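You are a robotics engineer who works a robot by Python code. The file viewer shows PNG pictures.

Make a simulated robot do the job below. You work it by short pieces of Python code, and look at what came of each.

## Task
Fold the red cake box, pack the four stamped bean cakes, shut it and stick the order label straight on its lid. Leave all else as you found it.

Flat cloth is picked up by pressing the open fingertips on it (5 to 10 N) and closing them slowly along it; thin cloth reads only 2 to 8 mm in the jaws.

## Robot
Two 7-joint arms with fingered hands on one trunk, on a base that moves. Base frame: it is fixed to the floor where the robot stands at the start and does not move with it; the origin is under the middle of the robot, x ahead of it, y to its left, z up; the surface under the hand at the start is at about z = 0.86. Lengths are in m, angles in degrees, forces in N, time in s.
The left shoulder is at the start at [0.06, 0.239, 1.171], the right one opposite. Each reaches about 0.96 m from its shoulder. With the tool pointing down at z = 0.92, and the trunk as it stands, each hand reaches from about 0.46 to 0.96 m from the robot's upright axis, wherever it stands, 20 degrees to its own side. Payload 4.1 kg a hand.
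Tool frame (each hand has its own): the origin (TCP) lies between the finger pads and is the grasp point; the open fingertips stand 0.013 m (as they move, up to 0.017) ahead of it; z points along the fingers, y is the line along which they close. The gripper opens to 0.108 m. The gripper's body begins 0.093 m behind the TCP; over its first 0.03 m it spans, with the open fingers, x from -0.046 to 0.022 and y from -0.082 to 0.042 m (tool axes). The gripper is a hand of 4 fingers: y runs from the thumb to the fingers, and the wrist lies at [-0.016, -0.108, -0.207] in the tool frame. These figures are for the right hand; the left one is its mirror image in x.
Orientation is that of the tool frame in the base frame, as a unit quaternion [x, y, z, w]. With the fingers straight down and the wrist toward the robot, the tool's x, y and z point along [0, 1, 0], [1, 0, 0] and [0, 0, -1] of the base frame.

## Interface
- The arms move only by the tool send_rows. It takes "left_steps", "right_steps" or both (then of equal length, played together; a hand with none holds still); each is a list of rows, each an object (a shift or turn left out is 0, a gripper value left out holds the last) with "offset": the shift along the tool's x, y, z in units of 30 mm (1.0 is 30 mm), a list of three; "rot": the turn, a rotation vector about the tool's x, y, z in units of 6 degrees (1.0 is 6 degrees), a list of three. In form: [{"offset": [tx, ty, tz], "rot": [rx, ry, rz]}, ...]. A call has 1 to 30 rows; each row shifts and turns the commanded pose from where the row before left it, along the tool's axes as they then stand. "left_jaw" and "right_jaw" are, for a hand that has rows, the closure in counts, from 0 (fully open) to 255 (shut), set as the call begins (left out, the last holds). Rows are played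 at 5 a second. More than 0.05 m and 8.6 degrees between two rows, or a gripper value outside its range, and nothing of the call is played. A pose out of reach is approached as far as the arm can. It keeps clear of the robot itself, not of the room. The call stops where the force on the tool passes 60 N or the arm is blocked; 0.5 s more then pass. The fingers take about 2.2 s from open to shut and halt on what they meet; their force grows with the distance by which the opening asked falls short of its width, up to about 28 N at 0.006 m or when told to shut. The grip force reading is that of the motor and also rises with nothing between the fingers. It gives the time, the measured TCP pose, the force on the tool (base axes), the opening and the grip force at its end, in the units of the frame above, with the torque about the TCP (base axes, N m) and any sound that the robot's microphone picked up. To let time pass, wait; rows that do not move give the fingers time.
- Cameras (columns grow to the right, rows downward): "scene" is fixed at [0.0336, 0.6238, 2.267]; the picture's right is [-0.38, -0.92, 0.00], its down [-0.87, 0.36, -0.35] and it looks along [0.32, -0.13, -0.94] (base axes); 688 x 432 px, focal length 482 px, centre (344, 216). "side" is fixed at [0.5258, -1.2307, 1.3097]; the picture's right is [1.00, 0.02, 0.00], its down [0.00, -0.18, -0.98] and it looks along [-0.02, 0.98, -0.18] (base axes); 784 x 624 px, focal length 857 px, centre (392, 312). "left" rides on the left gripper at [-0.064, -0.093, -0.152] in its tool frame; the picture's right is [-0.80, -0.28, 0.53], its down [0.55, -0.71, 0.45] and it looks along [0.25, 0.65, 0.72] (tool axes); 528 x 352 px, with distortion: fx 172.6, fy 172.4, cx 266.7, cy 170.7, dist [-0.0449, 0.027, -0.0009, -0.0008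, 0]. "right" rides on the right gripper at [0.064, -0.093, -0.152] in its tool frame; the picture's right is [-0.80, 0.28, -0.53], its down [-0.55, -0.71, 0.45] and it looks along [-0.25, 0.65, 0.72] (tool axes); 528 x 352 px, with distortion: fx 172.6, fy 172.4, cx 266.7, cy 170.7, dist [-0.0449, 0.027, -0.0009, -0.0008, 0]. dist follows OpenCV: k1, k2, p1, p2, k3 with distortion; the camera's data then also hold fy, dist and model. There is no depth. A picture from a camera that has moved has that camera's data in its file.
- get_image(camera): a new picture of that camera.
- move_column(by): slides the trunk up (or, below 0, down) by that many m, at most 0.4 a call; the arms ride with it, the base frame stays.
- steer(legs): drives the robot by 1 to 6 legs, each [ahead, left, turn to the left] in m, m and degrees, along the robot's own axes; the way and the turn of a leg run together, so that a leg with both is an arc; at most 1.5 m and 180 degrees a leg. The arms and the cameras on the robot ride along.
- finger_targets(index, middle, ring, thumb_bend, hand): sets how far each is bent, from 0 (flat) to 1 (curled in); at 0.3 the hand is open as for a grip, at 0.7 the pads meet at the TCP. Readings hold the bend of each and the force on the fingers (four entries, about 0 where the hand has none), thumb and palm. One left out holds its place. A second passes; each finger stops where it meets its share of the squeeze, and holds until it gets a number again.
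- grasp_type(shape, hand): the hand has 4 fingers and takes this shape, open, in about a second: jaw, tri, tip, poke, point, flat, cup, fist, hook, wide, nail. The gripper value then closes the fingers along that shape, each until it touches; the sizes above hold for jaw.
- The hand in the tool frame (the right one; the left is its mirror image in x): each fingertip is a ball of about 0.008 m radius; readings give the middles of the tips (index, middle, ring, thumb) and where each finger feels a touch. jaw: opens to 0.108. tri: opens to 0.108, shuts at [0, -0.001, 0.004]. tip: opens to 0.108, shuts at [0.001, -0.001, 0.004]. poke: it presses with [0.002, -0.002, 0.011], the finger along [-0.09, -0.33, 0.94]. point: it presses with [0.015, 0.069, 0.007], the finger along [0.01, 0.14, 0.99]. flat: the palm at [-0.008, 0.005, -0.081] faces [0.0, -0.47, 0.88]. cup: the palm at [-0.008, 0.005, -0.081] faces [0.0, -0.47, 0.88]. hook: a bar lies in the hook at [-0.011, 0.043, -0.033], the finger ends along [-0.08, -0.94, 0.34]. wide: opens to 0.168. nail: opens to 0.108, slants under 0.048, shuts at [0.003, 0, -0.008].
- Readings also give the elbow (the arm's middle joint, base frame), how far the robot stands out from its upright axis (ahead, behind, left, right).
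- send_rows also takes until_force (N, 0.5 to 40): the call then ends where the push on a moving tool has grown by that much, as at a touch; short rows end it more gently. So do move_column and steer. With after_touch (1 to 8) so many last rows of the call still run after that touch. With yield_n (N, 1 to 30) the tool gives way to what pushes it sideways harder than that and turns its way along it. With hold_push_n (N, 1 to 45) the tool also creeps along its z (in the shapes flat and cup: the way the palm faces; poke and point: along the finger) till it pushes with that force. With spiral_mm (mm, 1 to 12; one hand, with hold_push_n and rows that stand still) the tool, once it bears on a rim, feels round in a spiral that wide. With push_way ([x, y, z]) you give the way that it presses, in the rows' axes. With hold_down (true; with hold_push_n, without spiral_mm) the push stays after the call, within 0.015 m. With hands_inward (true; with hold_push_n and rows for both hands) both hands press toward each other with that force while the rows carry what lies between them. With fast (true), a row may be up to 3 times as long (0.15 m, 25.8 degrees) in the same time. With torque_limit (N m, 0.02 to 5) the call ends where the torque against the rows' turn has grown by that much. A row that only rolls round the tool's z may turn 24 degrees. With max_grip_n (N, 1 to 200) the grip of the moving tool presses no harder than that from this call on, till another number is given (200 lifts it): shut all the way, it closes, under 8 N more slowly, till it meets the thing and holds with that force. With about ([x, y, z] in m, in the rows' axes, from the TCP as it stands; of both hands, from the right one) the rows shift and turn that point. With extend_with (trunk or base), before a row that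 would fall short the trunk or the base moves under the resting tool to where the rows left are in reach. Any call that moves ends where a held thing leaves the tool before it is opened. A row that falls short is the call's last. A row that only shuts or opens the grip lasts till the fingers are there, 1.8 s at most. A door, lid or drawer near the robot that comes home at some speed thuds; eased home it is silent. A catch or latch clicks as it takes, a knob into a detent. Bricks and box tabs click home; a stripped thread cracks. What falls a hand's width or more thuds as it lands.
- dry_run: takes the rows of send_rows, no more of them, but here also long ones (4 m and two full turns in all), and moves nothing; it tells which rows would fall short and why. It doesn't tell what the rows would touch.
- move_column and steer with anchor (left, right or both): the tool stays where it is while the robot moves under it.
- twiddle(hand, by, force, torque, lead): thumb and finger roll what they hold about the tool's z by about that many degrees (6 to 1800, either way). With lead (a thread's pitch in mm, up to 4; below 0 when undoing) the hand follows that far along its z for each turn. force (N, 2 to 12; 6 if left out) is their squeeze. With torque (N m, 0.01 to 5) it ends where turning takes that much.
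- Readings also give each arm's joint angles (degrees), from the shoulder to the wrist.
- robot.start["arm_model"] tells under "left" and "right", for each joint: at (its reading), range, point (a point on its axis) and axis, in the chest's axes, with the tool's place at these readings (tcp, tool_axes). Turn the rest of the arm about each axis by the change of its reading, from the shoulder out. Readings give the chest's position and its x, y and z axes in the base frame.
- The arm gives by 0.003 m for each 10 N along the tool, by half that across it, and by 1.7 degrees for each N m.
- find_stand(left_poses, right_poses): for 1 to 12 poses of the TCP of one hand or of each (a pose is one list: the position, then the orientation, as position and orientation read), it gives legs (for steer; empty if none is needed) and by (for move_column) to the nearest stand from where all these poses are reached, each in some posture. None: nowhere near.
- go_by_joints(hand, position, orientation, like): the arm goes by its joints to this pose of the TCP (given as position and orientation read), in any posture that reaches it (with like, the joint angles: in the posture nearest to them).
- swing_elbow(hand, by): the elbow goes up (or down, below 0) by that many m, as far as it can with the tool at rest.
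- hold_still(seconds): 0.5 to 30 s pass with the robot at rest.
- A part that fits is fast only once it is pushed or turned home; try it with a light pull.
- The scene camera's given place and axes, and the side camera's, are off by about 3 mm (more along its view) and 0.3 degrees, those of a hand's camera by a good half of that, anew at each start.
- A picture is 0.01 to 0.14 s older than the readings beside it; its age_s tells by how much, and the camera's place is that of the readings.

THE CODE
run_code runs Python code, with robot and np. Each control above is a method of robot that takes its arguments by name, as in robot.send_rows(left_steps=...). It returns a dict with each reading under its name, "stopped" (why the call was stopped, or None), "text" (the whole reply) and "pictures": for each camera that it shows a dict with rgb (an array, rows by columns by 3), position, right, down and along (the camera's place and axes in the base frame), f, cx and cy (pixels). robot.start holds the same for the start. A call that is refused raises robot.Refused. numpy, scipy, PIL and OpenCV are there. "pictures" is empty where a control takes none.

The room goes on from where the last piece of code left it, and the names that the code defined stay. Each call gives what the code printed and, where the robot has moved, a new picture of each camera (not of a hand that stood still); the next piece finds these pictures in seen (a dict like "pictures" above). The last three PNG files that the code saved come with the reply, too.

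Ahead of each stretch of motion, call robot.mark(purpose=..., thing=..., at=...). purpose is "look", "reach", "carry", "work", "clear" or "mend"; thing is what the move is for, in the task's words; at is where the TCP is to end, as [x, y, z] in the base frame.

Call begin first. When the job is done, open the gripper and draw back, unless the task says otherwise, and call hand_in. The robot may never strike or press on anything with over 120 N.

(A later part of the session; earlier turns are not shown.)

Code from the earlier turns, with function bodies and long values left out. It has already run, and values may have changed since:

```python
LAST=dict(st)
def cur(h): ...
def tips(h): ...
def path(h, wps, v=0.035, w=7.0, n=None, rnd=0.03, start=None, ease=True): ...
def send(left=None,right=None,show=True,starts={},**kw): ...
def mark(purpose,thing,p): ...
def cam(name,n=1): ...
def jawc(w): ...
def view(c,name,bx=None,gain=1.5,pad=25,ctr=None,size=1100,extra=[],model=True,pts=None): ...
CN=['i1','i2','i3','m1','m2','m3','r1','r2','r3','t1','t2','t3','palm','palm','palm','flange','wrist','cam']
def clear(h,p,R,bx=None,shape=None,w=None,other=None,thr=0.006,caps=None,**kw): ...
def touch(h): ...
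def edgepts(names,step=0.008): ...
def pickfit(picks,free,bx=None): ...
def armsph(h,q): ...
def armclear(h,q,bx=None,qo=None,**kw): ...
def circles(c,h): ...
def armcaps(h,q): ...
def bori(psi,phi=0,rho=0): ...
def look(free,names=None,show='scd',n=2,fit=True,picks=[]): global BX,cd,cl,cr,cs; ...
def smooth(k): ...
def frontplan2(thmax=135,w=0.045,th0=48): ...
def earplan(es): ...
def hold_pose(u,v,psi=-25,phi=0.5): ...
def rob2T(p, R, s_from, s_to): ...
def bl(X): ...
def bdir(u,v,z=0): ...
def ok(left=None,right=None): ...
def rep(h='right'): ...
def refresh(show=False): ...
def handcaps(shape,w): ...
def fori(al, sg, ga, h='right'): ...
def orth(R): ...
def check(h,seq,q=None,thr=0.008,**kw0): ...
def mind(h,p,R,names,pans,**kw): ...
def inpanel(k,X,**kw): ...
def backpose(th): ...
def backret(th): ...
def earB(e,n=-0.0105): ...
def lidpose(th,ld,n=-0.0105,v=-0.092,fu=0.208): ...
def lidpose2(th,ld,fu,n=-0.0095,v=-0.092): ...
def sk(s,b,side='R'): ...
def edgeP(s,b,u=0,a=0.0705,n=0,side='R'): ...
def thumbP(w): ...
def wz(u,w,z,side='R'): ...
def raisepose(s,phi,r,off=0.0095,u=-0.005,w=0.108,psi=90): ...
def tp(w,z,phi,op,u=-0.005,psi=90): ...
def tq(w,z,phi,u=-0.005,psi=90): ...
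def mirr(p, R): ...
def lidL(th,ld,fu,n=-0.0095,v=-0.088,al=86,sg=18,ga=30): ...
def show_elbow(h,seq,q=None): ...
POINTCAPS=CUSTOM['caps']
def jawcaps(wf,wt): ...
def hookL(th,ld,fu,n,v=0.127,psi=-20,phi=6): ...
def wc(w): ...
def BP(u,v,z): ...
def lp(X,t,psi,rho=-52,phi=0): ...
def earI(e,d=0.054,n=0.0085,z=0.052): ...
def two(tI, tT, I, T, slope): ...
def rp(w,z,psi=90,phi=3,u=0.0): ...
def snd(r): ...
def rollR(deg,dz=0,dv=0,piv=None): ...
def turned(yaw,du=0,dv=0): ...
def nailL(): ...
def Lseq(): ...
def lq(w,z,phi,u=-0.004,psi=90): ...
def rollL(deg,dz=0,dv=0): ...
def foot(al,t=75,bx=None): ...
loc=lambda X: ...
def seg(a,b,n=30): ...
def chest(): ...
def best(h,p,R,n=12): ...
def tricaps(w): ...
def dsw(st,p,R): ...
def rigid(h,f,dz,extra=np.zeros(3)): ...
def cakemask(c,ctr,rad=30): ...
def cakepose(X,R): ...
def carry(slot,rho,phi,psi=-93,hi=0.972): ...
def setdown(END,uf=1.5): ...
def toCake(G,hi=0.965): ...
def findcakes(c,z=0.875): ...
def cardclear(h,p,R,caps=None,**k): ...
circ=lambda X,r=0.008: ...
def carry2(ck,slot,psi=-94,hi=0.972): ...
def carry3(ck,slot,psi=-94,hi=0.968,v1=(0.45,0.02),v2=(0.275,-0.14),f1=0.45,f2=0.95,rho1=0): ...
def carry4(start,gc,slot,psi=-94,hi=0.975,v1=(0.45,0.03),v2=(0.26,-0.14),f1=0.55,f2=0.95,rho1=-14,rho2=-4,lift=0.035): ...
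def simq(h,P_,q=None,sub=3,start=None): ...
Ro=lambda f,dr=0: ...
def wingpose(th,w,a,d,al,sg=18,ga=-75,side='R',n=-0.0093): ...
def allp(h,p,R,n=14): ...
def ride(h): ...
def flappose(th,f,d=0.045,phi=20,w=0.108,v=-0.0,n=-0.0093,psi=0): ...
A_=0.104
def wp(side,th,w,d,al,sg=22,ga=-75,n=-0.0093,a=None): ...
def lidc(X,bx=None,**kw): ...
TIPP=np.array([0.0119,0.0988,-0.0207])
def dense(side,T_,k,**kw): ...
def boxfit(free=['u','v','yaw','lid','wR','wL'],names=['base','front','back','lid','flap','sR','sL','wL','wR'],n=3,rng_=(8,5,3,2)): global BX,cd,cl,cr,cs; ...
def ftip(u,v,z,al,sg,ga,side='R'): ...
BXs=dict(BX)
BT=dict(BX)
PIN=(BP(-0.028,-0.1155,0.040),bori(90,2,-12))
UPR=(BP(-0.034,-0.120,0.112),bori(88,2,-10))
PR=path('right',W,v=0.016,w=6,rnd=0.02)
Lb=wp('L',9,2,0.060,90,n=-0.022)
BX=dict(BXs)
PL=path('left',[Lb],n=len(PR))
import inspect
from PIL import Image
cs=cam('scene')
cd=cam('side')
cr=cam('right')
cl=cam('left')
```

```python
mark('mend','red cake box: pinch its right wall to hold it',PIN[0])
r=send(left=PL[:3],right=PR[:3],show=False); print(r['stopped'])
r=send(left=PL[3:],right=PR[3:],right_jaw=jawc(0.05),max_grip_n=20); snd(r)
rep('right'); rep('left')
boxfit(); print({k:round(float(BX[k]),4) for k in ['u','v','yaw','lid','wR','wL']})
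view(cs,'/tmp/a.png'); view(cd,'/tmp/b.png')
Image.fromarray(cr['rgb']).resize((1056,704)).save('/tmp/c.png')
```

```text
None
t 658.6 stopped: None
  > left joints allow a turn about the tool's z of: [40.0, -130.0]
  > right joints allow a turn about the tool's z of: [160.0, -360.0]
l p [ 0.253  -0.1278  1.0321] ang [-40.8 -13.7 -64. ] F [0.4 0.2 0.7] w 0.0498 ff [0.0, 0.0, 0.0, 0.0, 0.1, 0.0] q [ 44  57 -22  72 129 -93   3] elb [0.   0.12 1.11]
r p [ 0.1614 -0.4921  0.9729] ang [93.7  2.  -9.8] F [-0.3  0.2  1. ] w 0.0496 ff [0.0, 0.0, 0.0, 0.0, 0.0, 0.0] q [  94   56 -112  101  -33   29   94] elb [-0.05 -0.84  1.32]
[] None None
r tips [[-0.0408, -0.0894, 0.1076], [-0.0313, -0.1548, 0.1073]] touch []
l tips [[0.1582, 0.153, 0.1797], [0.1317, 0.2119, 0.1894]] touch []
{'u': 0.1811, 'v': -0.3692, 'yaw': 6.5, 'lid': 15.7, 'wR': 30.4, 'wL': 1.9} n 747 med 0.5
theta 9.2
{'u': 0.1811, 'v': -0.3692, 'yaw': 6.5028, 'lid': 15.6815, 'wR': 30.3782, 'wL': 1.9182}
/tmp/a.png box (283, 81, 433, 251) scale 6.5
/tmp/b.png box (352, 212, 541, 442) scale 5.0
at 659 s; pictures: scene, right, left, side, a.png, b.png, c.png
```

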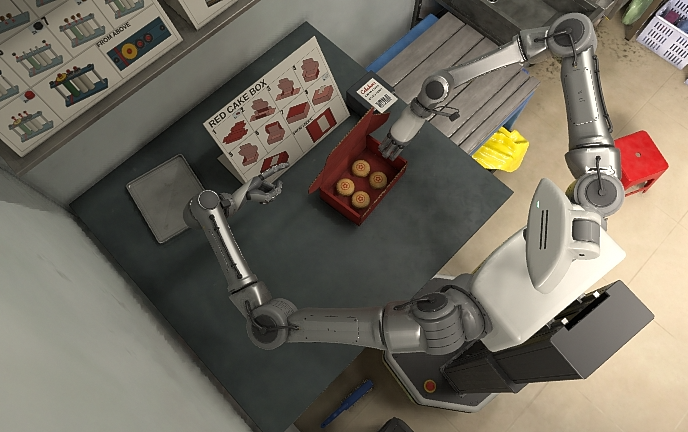

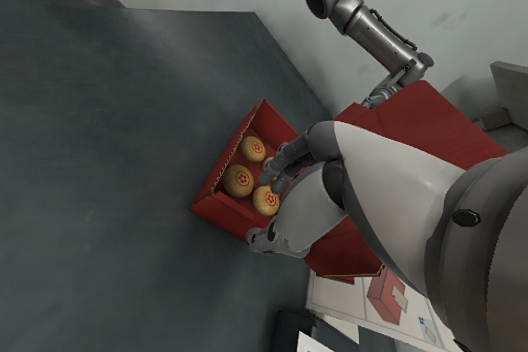

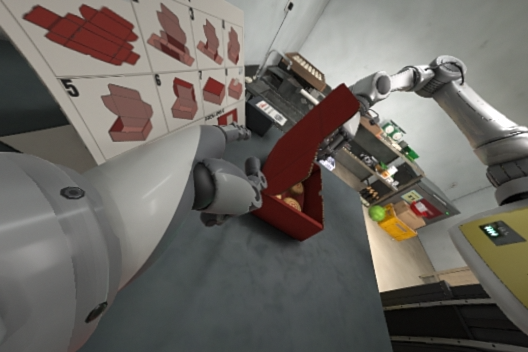

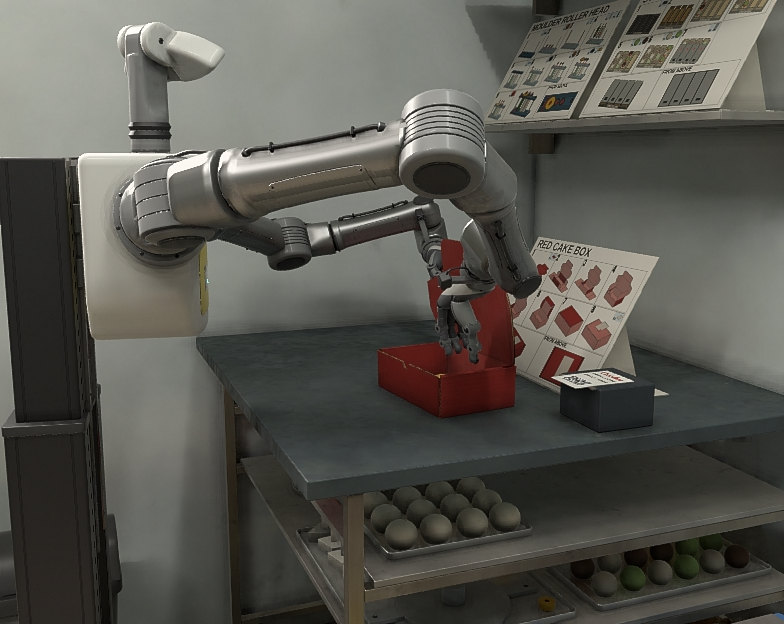

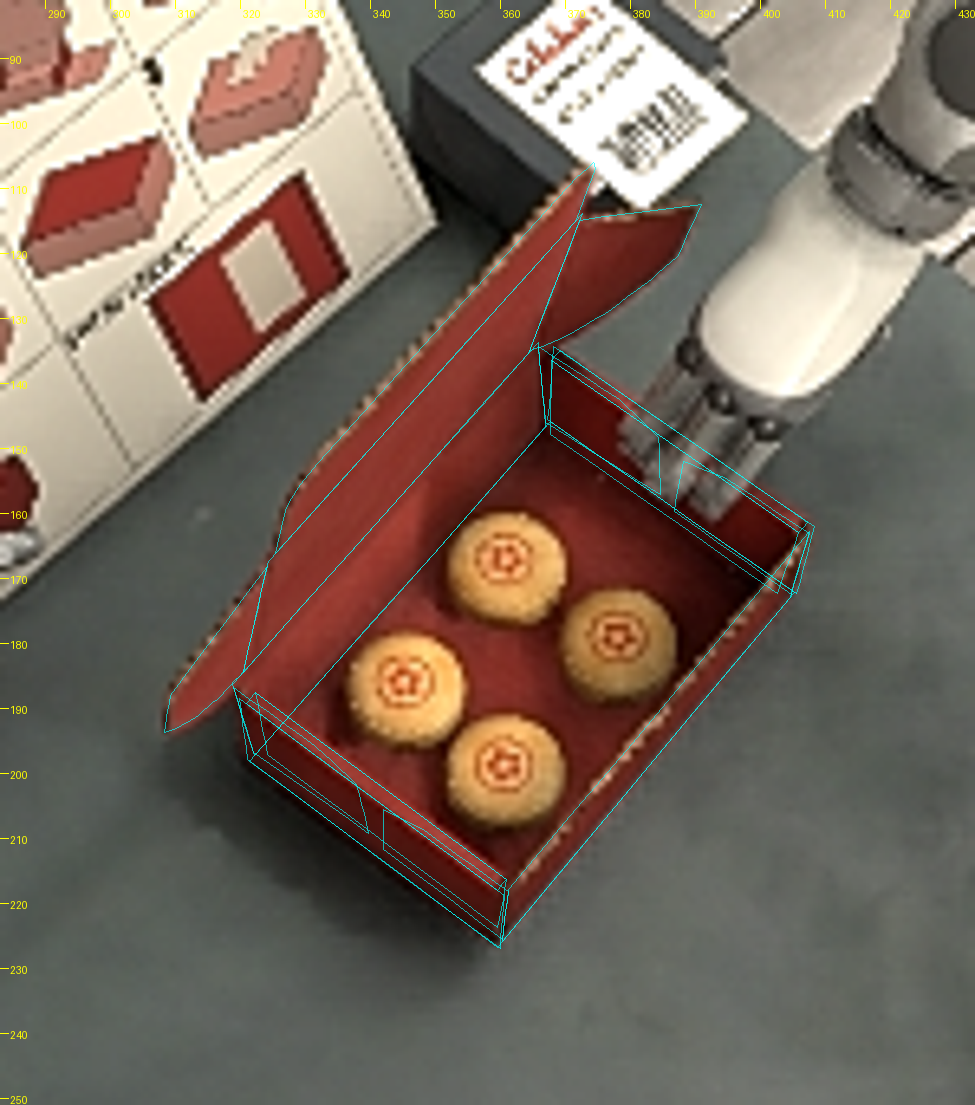

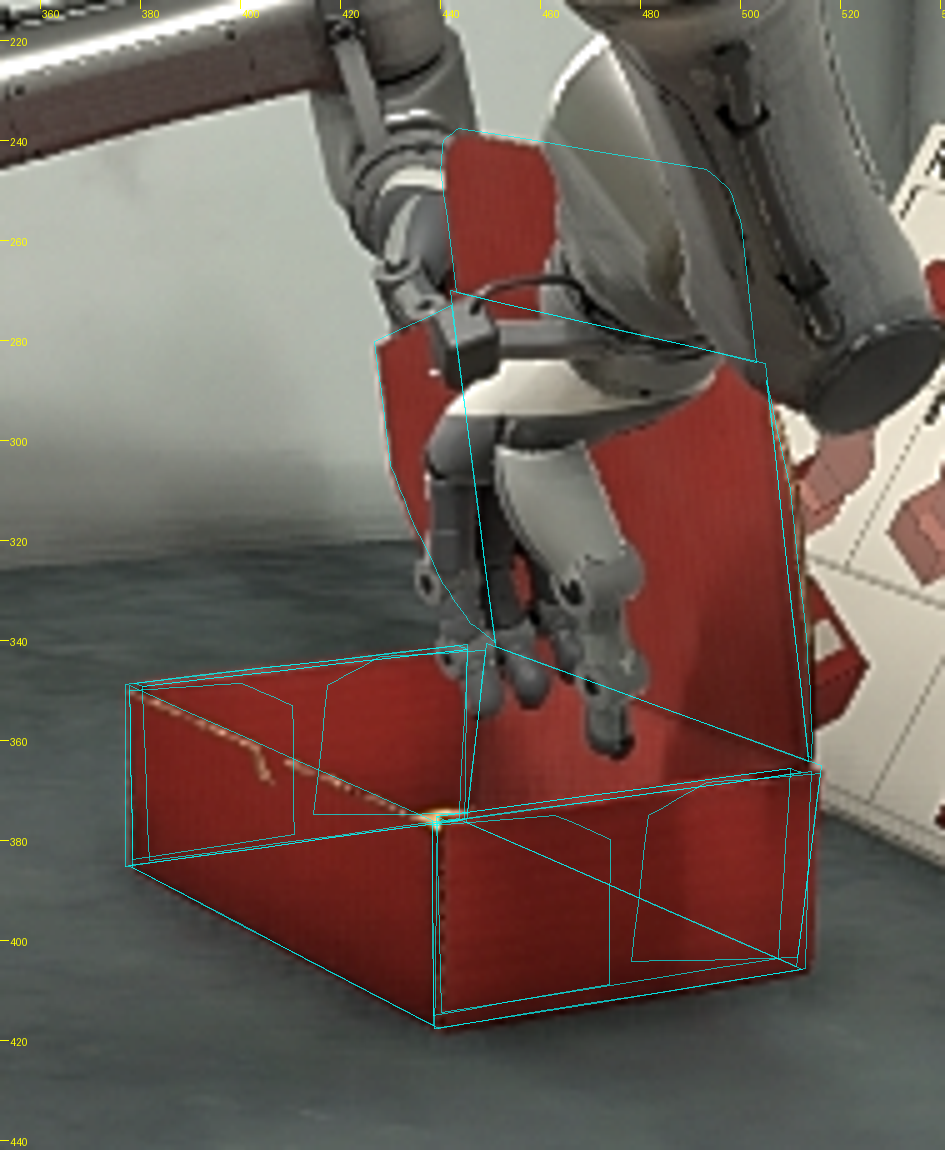

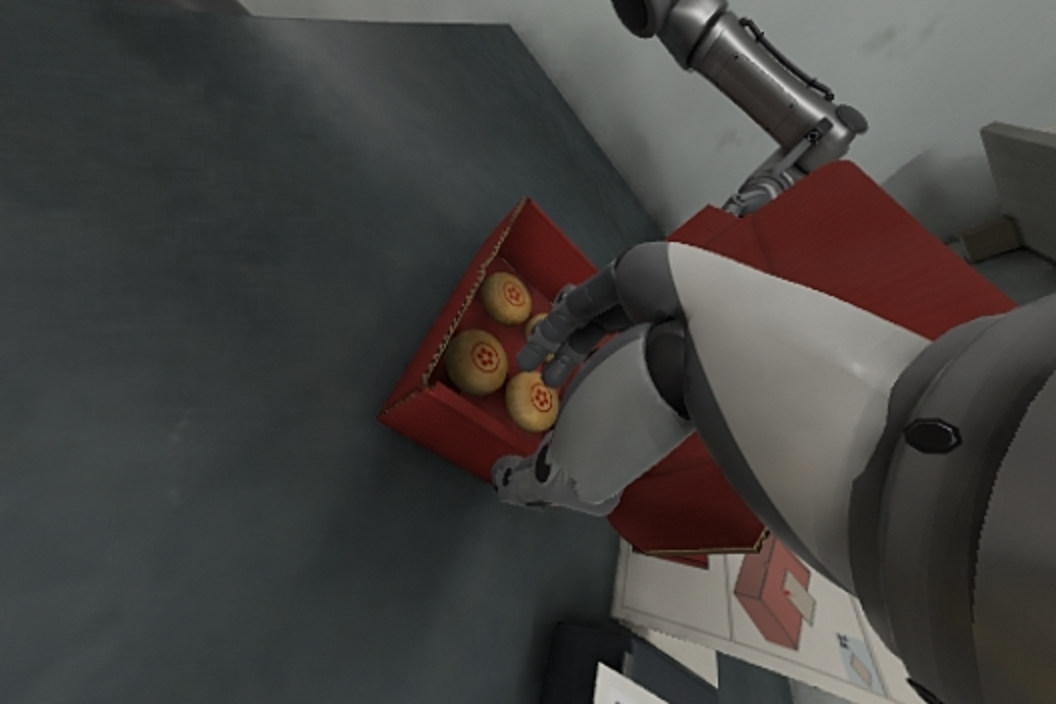

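```python
PIN=(BP(-0.028,-0.1155,0.040),bori(90,2,-12))
print(clear('right',PIN[0],PIN[1],w=0.05,thr=0.008))
P=path('right',[PIN],v=0.016)
print(len(P))
r=send(right=P,show=False); print(r['stopped'])
rep('right')
r=send(right=[PIN],right_jaw=255,max_grip_n=20); snd(r)
rep('right')
boxfit()
view(cs,'/tmp/a.png'); view(cd,'/tmp/b.png')
```

```text
| other r1-i3 300
6
None
r tips [[-0.0367, -0.0817, 0.036], [-0.025, -0.1468, 0.036]] touch []
t 660.9 stopped: None
  > right joints allow a turn about the tool's z of: [170.0, -270.0]
l p [ 0.2529 -0.1254  1.0316] ang [-40.3 -14.  -64. ] F [ 0.1  1.3 -0.7] w 0.0498 ff [0.0, 0.0, 0.1, 0.1, 0.0, 0.1] q [ 44  57 -22  72 129 -93   3] elb [0.01 0.12 1.11]
r p [ 0.1673 -0.4871  0.9014] ang [ 96.4   2.1 -12. ] F [-0.6  0.7 -0.8] w 0.0393 ff [0.0, 0.1, 0.0, 0.0, 0.1, 0.1] q [  86   52 -111   97  -35   25   87] elb [-0.03 -0.84  1.26]
[] None None
r tips [[-0.0353, -0.0896, 0.0347], [-0.0238, -0.1428, 0.0367]] touch []
{'u': 0.1806, 'v': -0.3708, 'yaw': 6.6, 'lid': 15.4, 'wR': 30.7, 'wL': 2.0} n 712 med 0.45
theta 8.9
/tmp/a.png box (283, 80, 433, 251) scale 6.5
/tmp/b.png box (352, 212, 541, 443) scale 5.0
at 662 s; pictures: scene, right, side, a.png, b.png
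```

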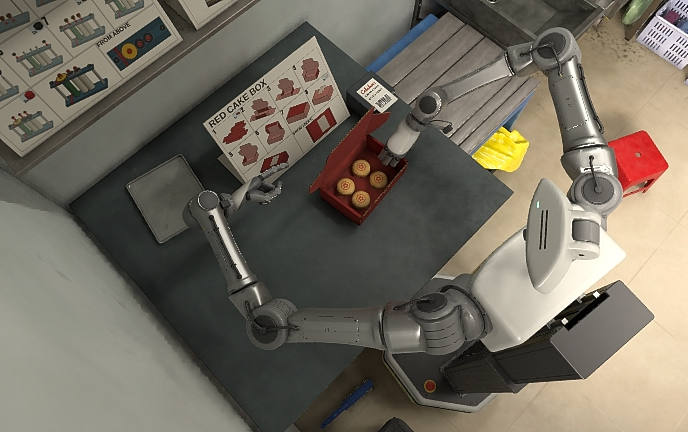

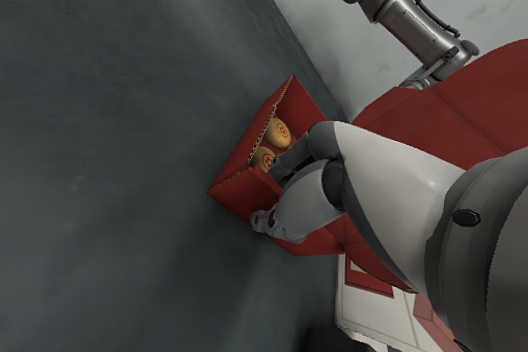

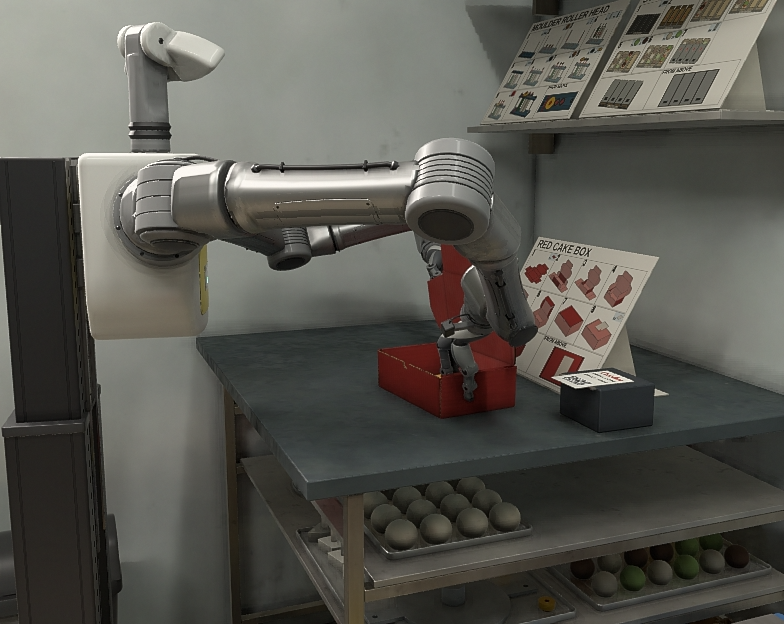

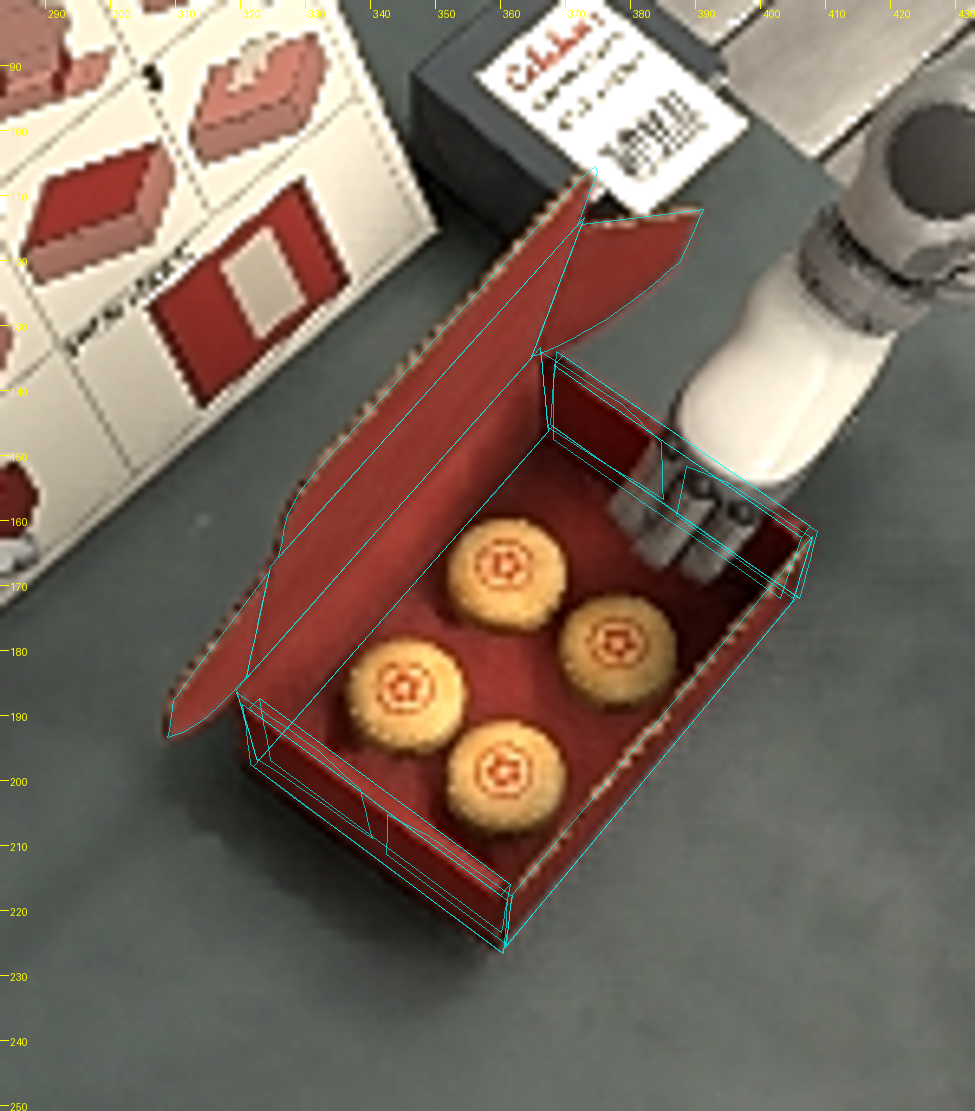

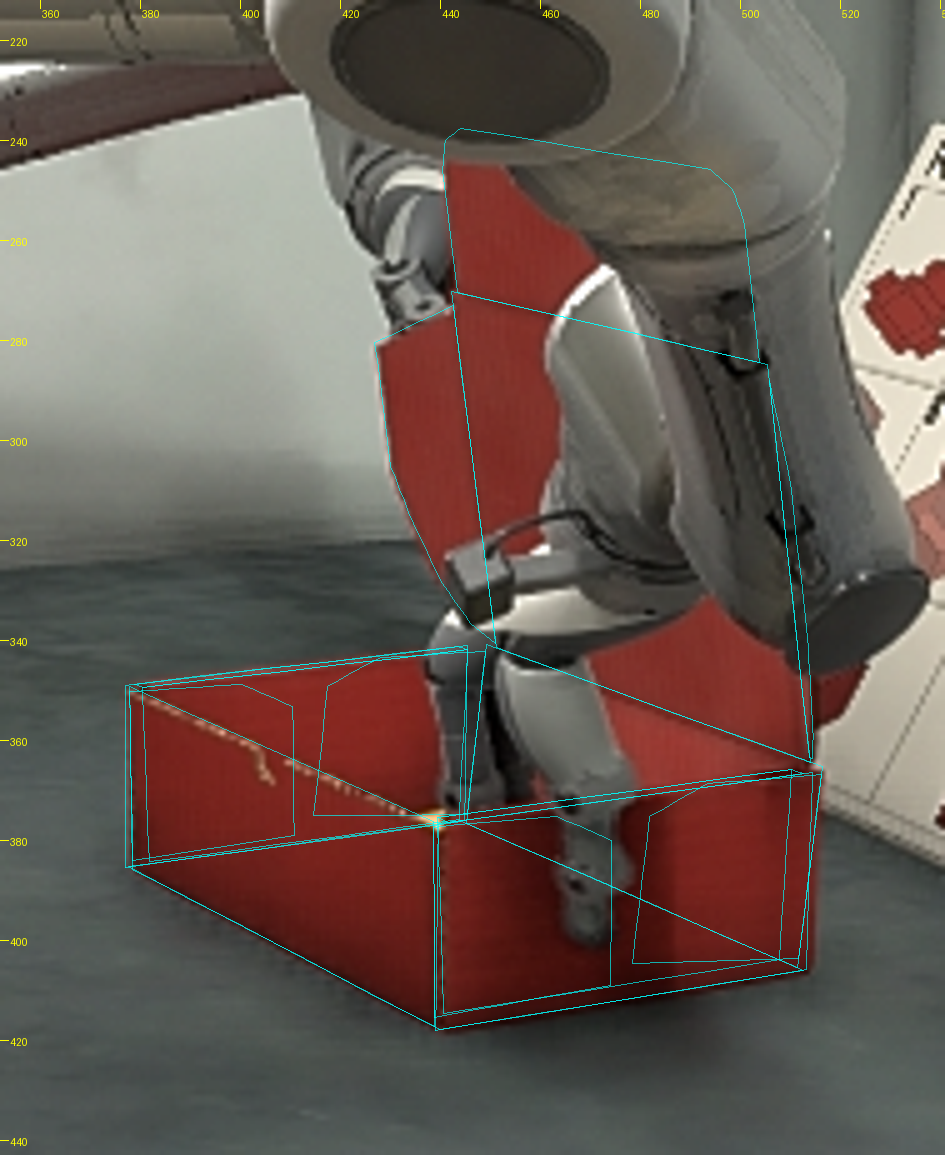

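```python
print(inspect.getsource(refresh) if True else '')
r=refresh(); 
try: snd(r)
except Exception as e: print(e)
rep('right')
print(LAST['text'][:1500] if 'text' in LAST else LAST.keys())
```

```text
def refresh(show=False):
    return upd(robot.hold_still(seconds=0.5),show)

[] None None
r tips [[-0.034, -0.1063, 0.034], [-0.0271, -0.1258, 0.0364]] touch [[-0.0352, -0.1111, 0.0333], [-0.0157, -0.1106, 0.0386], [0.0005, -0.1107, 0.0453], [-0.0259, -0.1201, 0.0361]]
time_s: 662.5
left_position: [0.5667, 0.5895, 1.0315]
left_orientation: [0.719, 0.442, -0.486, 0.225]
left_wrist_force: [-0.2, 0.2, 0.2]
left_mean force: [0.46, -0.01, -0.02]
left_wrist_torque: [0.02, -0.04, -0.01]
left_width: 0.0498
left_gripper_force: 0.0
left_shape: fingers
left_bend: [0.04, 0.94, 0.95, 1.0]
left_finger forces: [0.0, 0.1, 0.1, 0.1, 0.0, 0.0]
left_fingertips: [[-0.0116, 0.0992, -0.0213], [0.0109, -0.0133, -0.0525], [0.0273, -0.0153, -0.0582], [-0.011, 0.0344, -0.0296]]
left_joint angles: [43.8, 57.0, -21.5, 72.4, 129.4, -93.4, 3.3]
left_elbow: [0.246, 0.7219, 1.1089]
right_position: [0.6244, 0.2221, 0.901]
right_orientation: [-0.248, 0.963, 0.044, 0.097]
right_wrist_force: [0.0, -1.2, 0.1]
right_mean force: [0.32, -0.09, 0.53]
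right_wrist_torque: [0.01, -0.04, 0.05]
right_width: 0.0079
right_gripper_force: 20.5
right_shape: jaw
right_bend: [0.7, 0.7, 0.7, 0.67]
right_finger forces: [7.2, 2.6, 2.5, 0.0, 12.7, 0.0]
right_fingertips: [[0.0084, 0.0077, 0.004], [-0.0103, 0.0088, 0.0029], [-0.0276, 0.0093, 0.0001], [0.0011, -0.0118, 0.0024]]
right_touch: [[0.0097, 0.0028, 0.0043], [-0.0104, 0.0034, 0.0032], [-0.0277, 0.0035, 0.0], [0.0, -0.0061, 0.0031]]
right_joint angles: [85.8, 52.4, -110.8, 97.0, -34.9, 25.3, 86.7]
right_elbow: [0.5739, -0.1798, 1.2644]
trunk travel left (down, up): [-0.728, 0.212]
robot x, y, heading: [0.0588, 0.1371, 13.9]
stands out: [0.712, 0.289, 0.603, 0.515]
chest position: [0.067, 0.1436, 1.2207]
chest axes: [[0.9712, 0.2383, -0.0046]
at 663 s; pictures: scene, side
```

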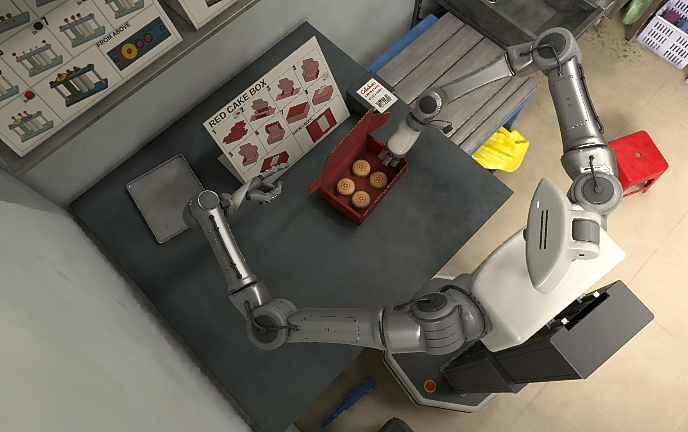

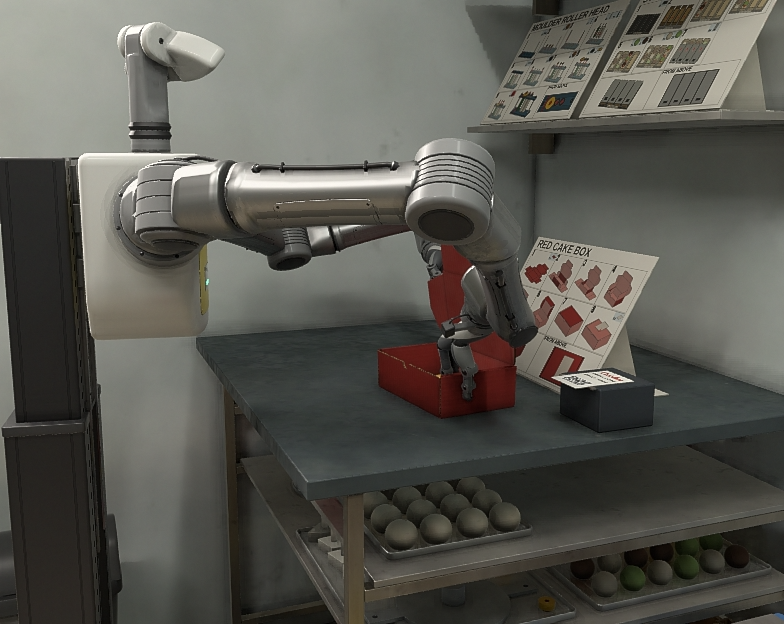

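```python
def Rz(a):
    a=np.radians(a); return np.array([[np.cos(a),-np.sin(a),0],[np.sin(a),np.cos(a),0],[0,0,1]])
p0,R0=cur('right')
c0=np.array([BX['u'],BX['v'],0]); c1=np.array([BT['u'],BT['v'],0])
dy=BT['yaw']-BX['yaw']
P=[]
n=10
for i in range(1,n+1):
    s=i/n; s=s*s*(3-2*s)
    Rr=Rz(dy*s); P.append((c0+(c1-c0)*s+Rr@(p0-c0),Rr@R0))
P.append((P[-1][0]+[0,0,-0.0012],P[-1][1])); P.append((P[-2][0]+[0,0,-0.0024],P[-1][1]))
print(ok(right=P)); print(P[-1][0])
pl,Rl=cur('left')
bt=dict(BX); bt.update(u=BT['u'],v=BT['v'],yaw=BT['yaw'])
print(clear('left',pl,Rl,bx=bt,caps=POINTCAPS,thr=0.02))
mark('carry','red cake box: square it up under the pinch',P[-1][0])
r=send(right=P); snd(r)
BX.update(u=BT['u'],v=BT['v'],yaw=BT['yaw'])
boxfit(); rep('right')
view(cs,'/tmp/a.png'); view(cd,'/tmp/b.png')
```

```text
True
[ 0.1856 -0.4714  0.8986]
i2-wL 17, i3-wL 14, | other i3-palm 280
t 665.4 stopped: None
  > right joints allow a turn about the tool's z of: [160.0, -290.0]
l p [ 0.2525 -0.1253  1.0317] ang [-132.9  -18.8  -52. ] F [-1.  -0.4  0.1] w 0.0498 ff [0.0, 0.0, 0.1, 0.0, 0.0, 0.0] q [ 44  57 -22  72 129 -93   3] elb [0.01 0.12 1.11]
r p [ 0.1846 -0.4726  0.9013] ang [-11.2  -0.5  -0.2] F [-0.9  0.2  2.9] w 0.0049 ff [8.6, 5.0, 4.0, 0.0, 18.3, 0.0] q [  91   49 -117   98  -34   14   98] elb [-0.02 -0.82  1.28]
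[] None None
{'u': 0.2171, 'v': -0.3589, 'yaw': -3.0, 'lid': 14.6, 'wR': 30.6, 'wL': 3.8} n 646 med 0.38
theta 8.1
r tips [[-0.0336, -0.1072, 0.0342], [-0.0258, -0.1271, 0.0361]] touch [[-0.0344, -0.1113, 0.034], [-0.0164, -0.112, 0.0379], [0.0004, -0.1118, 0.0456], [-0.0267, -0.1206, 0.0363]]
/tmp/a.png box (268, 75, 424, 245) scale 6.5
/tmp/b.png box (373, 211, 550, 438) scale 5.0
at 665 s; pictures: scene, right, side, a.png, b.png
```

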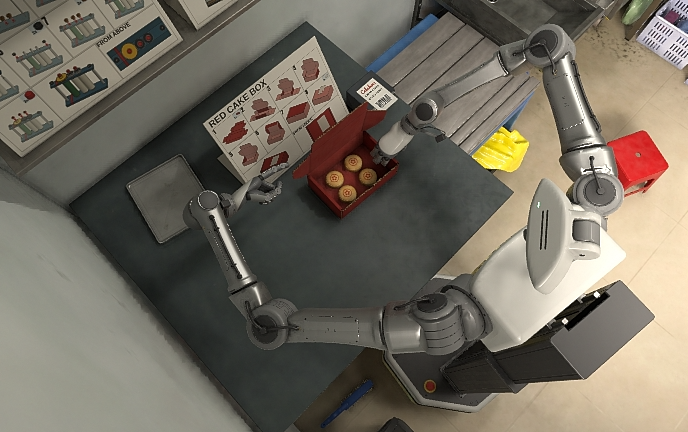

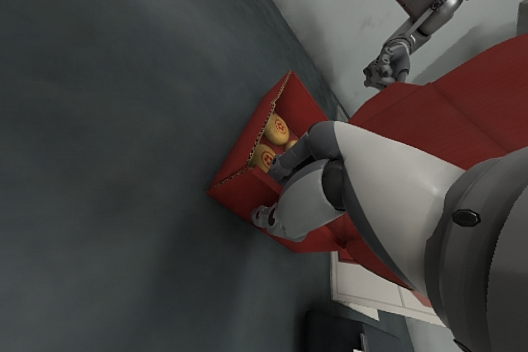

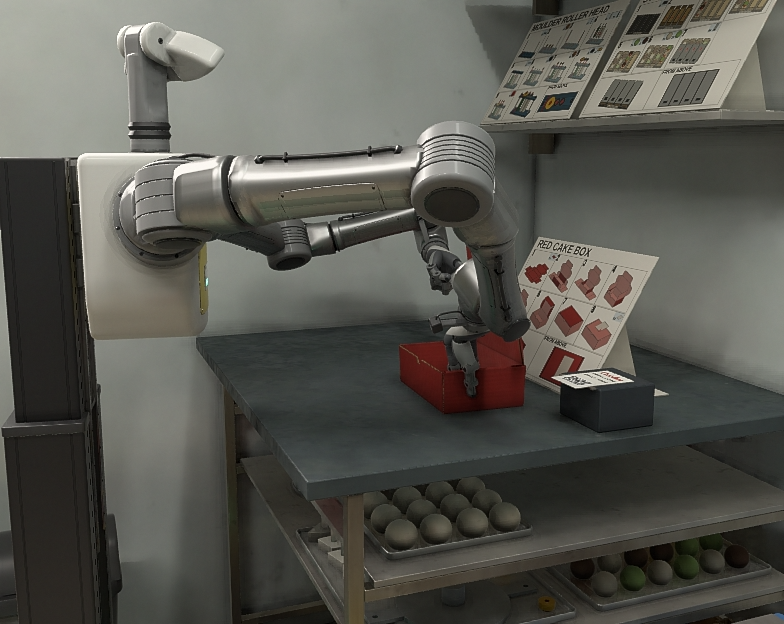

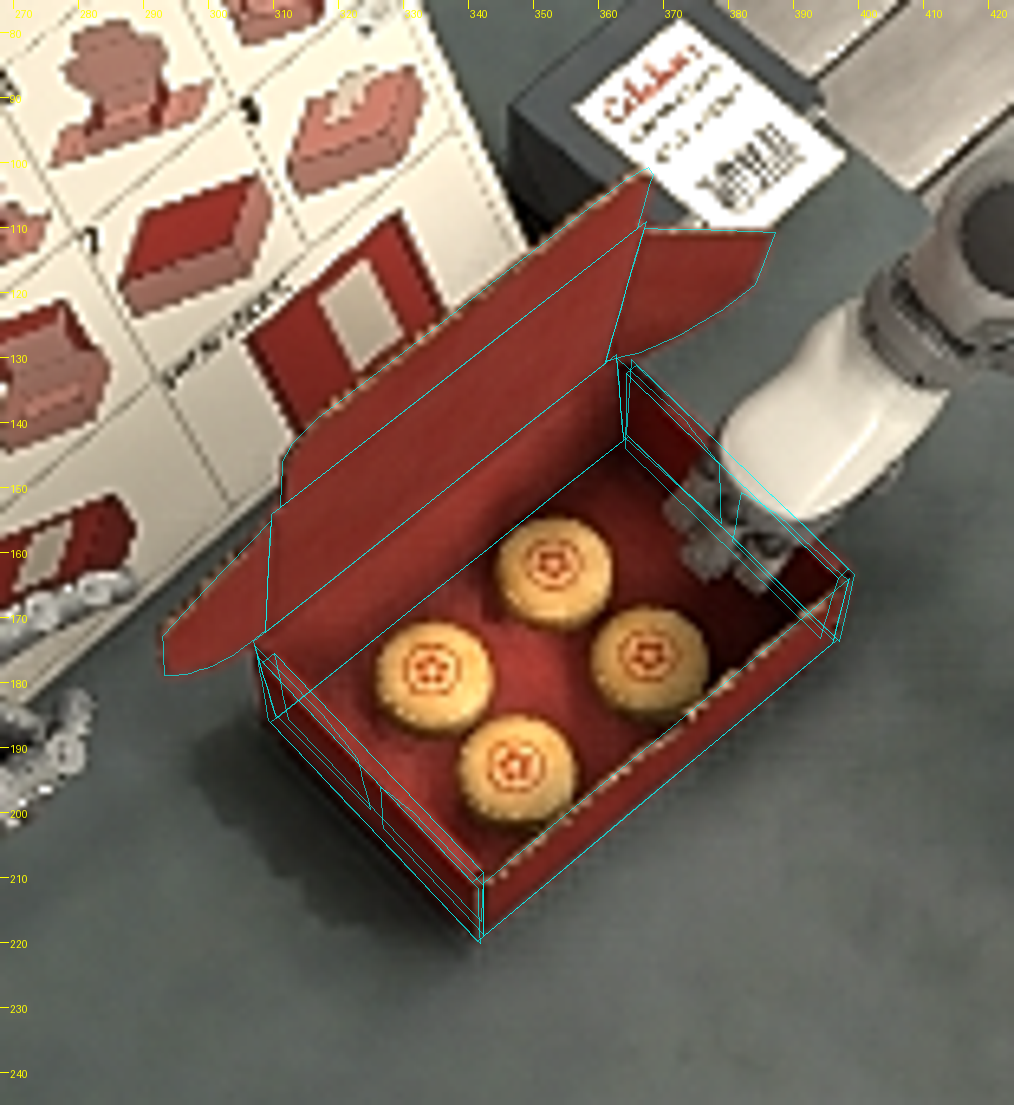

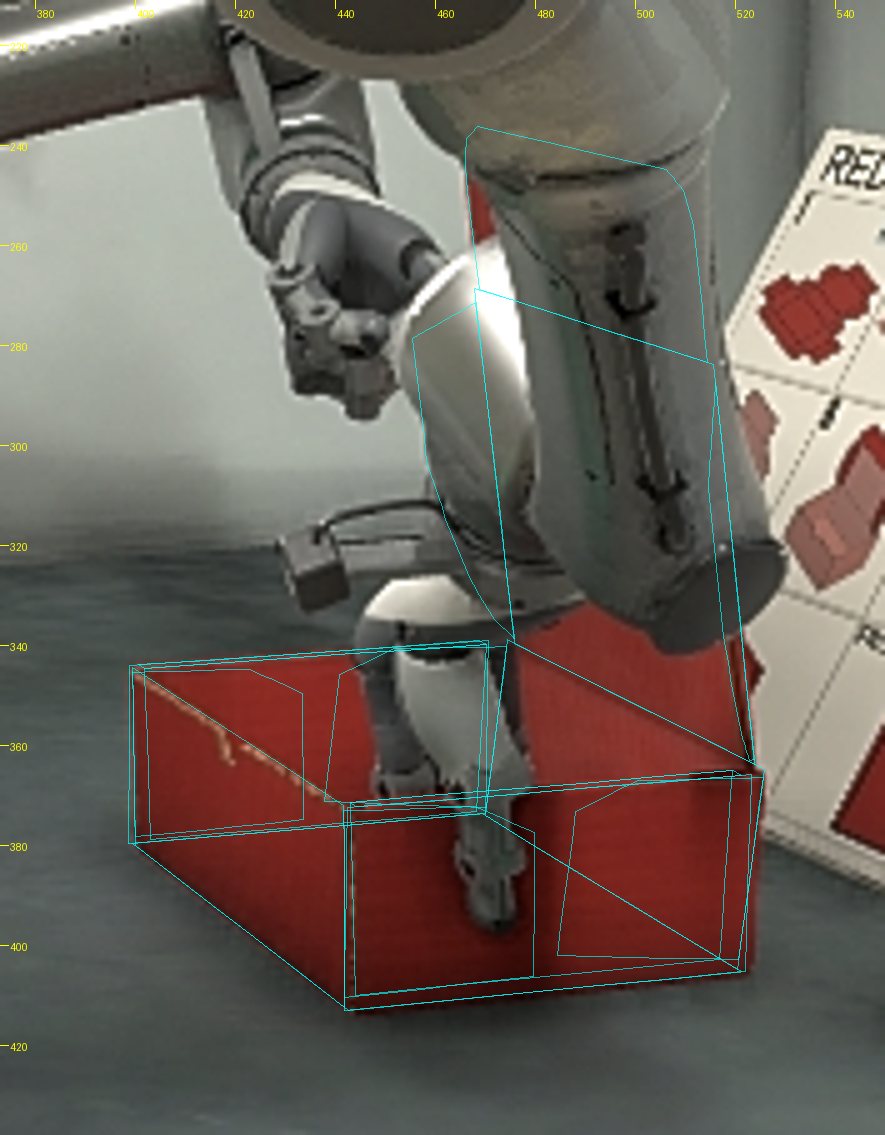

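```python
R0=np.array([[0.,1,0],[1,0,0],[0,0,-1]])
print(bori(90,2,-12)); print(cur('right')[1])
print(A_, POINTCAPS, CN)
```

```text
[[-0.9768  0.0456  0.2093]
 [ 0.0517  0.9984  0.0239]
 [-0.2079  0.0341 -0.9776]]
[[-0.9739  0.0781  0.213 ]
 [ 0.0822  0.9966  0.0104]
 [-0.2114  0.0276 -0.977 ]]
0.104 [((0.013, 0.03, -0.088), (0.012, 0.067, -0.053), 0.01), ((0.012, 0.067, -0.053), (0.012, 0.088, -0.033), 0.009), ((0.012, 0.088, -0.033), array([ 0.0117,  0.1003, -0.0216]), 0.008), ((-0.012, 0.034, -0.086), (-0.011, 0.036, -0.031), 0.01), ((-0.011, 0.036, -0.031), (-0.01, 0.004, -0.033), 0.009), ((-0.01, 0.004, -0.033), (-0.01, -0.004, -0.051), 0.008), ((-0.035, 0.03, -0.088), (-0.031, 0.029, -0.034), 0.01), ((-0.031, 0.029, -0.034), (-0.029, -0.002, -0.039), 0.009), ((-0.029, -0.002, -0.039), (-0.027, -0.008, -0.06), 0.008), ((-0.005, -0.028, -0.1), (0.004, -0.012, -0.052), 0.014), ((0.004, -0.012, -0.052), (0.008, 0.012, -0.027), 0.01), ((0.008, 0.012, -0.027), (0.0098, 0.033, -0.0266), 0.008), ((0.01, -0.052, -0.122), (0.01, 0.028, -0.09), 0.016), ((-0.013, -0.052, -0.122), (-0.013, 0.028, -0.09), 0.016), ((-0.036, -0.052, -0.122), (-0.036, 0.028, -0.09), 0.016), ((-0.016, -0.108, -0.207), (-0.016, -0.066, -0.151), 0.038), ((-0.016, -0.108, -0.207), (-0.016, -0.115, -0.216), 0.047), ((0.064, -0.093, -0.152), (0.03, -0.1, -0.17), 0.022)] ['i1', 'i2', 'i3', 'm1', 'm2', 'm3', 'r1', 'r2', 'r3', 't1', 't2', 't3', 'palm', 'palm', 'palm', 'flange', 'wrist', 'cam']
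at 665 s; pictures: none, as the robot has not moved
```

```python
TAB=[(9,3,.052,90),(14,10,.052,90),(16,22,.0515,88),(17,37,.0505,85),(17,52,.049,80),(15,75,.043,70),(15,98,.040,58)]
seq=[]
for t in TAB:
    seq.append((t,wp('L',*t),dict(lid=t[0]+90-BX['back'],wL=t[1])))
q=check('left',seq,caps=POINTCAPS,thr=0.006)
for t in TAB: print(cardclear('left',*wp('L',*t),caps=POINTCAPS),end='; ')
print()
for th in (8,17,22): print(th,clear('right',*cur('right'),thr=0.02,lid=th+90-BX['back']), armclear('right',np.array(LAST['right_joint angles']),lid=th+90-BX['back']))
print(cur('left')[0], wp('L',*TAB[0])[0], lidc(tips('left')[0]))
```

```text
(9, 3, 0.052, 90) i2-wL 3, i3-wL 2, | other i3-palm 244 || j6:27  [ 39  60 -20  81 130 -88   6] arm: table 173 box 216(wL) other 351 wall 140
(14, 10, 0.052, 90) i2-wL 5, i3-wL 2, | other i3-palm 239 || j6:29  [ 36  61 -20  84 131 -86   6] arm: table 172 box 218(wL) other 351 wall 129
(16, 22, 0.0515, 88) i3-wL 1, | other i3-palm 234 || j5:32  [ 32  63 -19  90 132 -82   8] arm: table 170 box 220(wL) other 351 wall 115
(17, 37, 0.0505, 85) i3-wL 1, | other i3-palm 226 || j5:32  [ 28  65 -17  97 132 -76  10] arm: table 170 box 222(wL) other 352 wall 100
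(17, 52, 0.049, 80) i3-wL 1, | other i3-palm 216 || j5:34  [ 23  68 -16 105 130 -66  14] arm: table 172 box 224(wL) other 352 wall 85
(15, 75, 0.043, 70) i3-wL 1, | other i3-palm 199 || j4:27  [ 18  72 -18 117 124 -49  25] arm: table 185 box 225(wL) other 352 wall 68
(15, 98, 0.04, 58) i3-wL 0, | other i3-palm 182 || j4:13  [ 19  79 -30 131 102 -24  50] arm: table 193 box 229(wL) other 352 wall 55
card palm 132; card palm 143; card palm 157; card palm 172; card palm 187; card i3 201; card i3 203; 
8 i2-eFR 11, i3-eFR 2, m2-eFR 13, m3-eFR 1, r2-eFR 12, r3-eFR 2, t1-eFR 18, t2-eFR 11, t3-eFR 1, m3-eBR 16, r2-eBR 13, r3-eBR 3, i2-sR 14, i3-sR 5, m2-sR 16, m3-sR 5, r2-sR 14, r3-sR 4, t1-sR 13, t2-sR 7, t3-sR -3, i1-tR 19, i2-tR 17, m2-tR 18, r2-tR 13, r3-tR 15, t1-tR 13, t2-tR 9, t3-tR 16, i1-iR 19, i2-iR 7, i3-iR -2, m2-iR 9, m3-iR -2, r2-iR 7, r3-iR -3, t1-iR 19, t2-iR 14, t3-iR 4, | other palm-i3 290 arm: table 159 box 83(wR) other 350 wall 881
17 i2-eFR 11, i3-eFR 2, m2-eFR 13, m3-eFR 1, r2-eFR 12, r3-eFR 2, t1-eFR 18, t2-eFR 11, t3-eFR 1, m3-eBR 16, r2-eBR 13, r3-eBR 3, i2-sR 14, i3-sR 5, m2-sR 16, m3-sR 5, r2-sR 14, r3-sR 4, t1-sR 13, t2-sR 7, t3-sR -3, i1-tR 19, i2-tR 17, m2-tR 18, r2-tR 13, r3-tR 15, t1-tR 13, t2-tR 9, t3-tR 16, i1-iR 19, i2-iR 7, i3-iR -2, m2-iR 9, m3-iR -2, r2-iR 7, r3-iR -3, t1-iR 19, t2-iR 14, t3-iR 4, | other palm-i3 290 arm: table 159 box 75(wR) other 350 wall 881
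22 i2-eFR 11, i3-eFR 2, m2-eFR 13, m3-eFR 1, r2-eFR 12, r3-eFR 2, t1-eFR 18, t2-eFR 11, t3-eFR 1, m3-eBR 16, r2-eBR 13, r3-eBR 3, palm-wR 12, i2-sR 14, i3-sR 5, m2-sR 16, m3-sR 5, r2-sR 14, r3-sR 4, t1-sR 13, t2-sR 7, t3-sR -3, i1-tR 19, i2-tR 17, m2-tR 18, r2-tR 13, r3-tR 15, t1-tR 13, t2-tR 9, t3-tR 16, i1-iR 19, i2-iR 7, i3-iR -2, m2-iR 9, m3-iR -2, r2-iR 7, r3-iR -3, t1-iR 19, t2-iR 14, t3-iR 4, | other palm-i3 290 arm: table 159 box 73(wR) other 350 wall 881
[ 0.2525 -0.1253  1.0317] [ 0.2272 -0.133   1.0304] [ 0.1021  0.1673 -0.0284]
at 665 s; pictures: none, as the robot has not moved
```

```python
PL=path('left',[wp('L',*TAB[0])],v=0.009,ease=False)+dense('L',TAB[:5],3)
print(len(PL),ok(left=PL))
mark('work','red cake box: fold the left lid wing in',PL[-1][0])
r=send(left=PL); snd(r)
BX.update(wL=48,lid=22)
boxfit(); rep('left'); print(lidc(tips('left')[0]))
view(cs,'/tmp/a.png'); view(cd,'/tmp/b.png'); view(cl,'/tmp/c.png')
```

```text
15 True
t 668.9 stopped: None
  > left joints allow a turn about the tool's z of: [90.0, -170.0]
l p [ 0.1625 -0.1607  1.0158] ang [-28.6 -13.9 -63.6] F [ 2.   1.1 -0.4] w 0.053 ff [1.5, 0.0, 0.0, 0.0, 0.0, 0.1] q [ 23  69 -18 106 131 -65  14] elb [-0.09  0.2   1.11]
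r p [ 0.1848 -0.4727  0.9011] ang [ 85.2   1.5 -12.2] F [-2.  -0.7  3.1] w 0.0055 ff [6.7, 5.9, 5.1, 0.1, 18.4, 0.0] q [  90   49 -117   98  -34   14   98] elb [-0.02 -0.81  1.28]
[] None None
{'u': 0.2107, 'v': -0.3583, 'yaw': -0.0, 'lid': 29.4, 'wR': 27.7, 'wL': 16.6} n 718 med 0.54
theta 22.9
l tips [[0.043, 0.1421, 0.1679], [-0.0063, 0.19, 0.1732]] touch [[0.0364, 0.1406, 0.1655], None, None, None]
[0.1028 0.1421 0.0022]
/tmp/a.png box (278, 91, 425, 247) scale 7.0
/tmp/b.png box (368, 219, 549, 438) scale 5.0
/tmp/c.png box (178, 55, 372, 258) scale 5.5
at 669 s; pictures: scene, left, side, a.png, b.png, c.png
```

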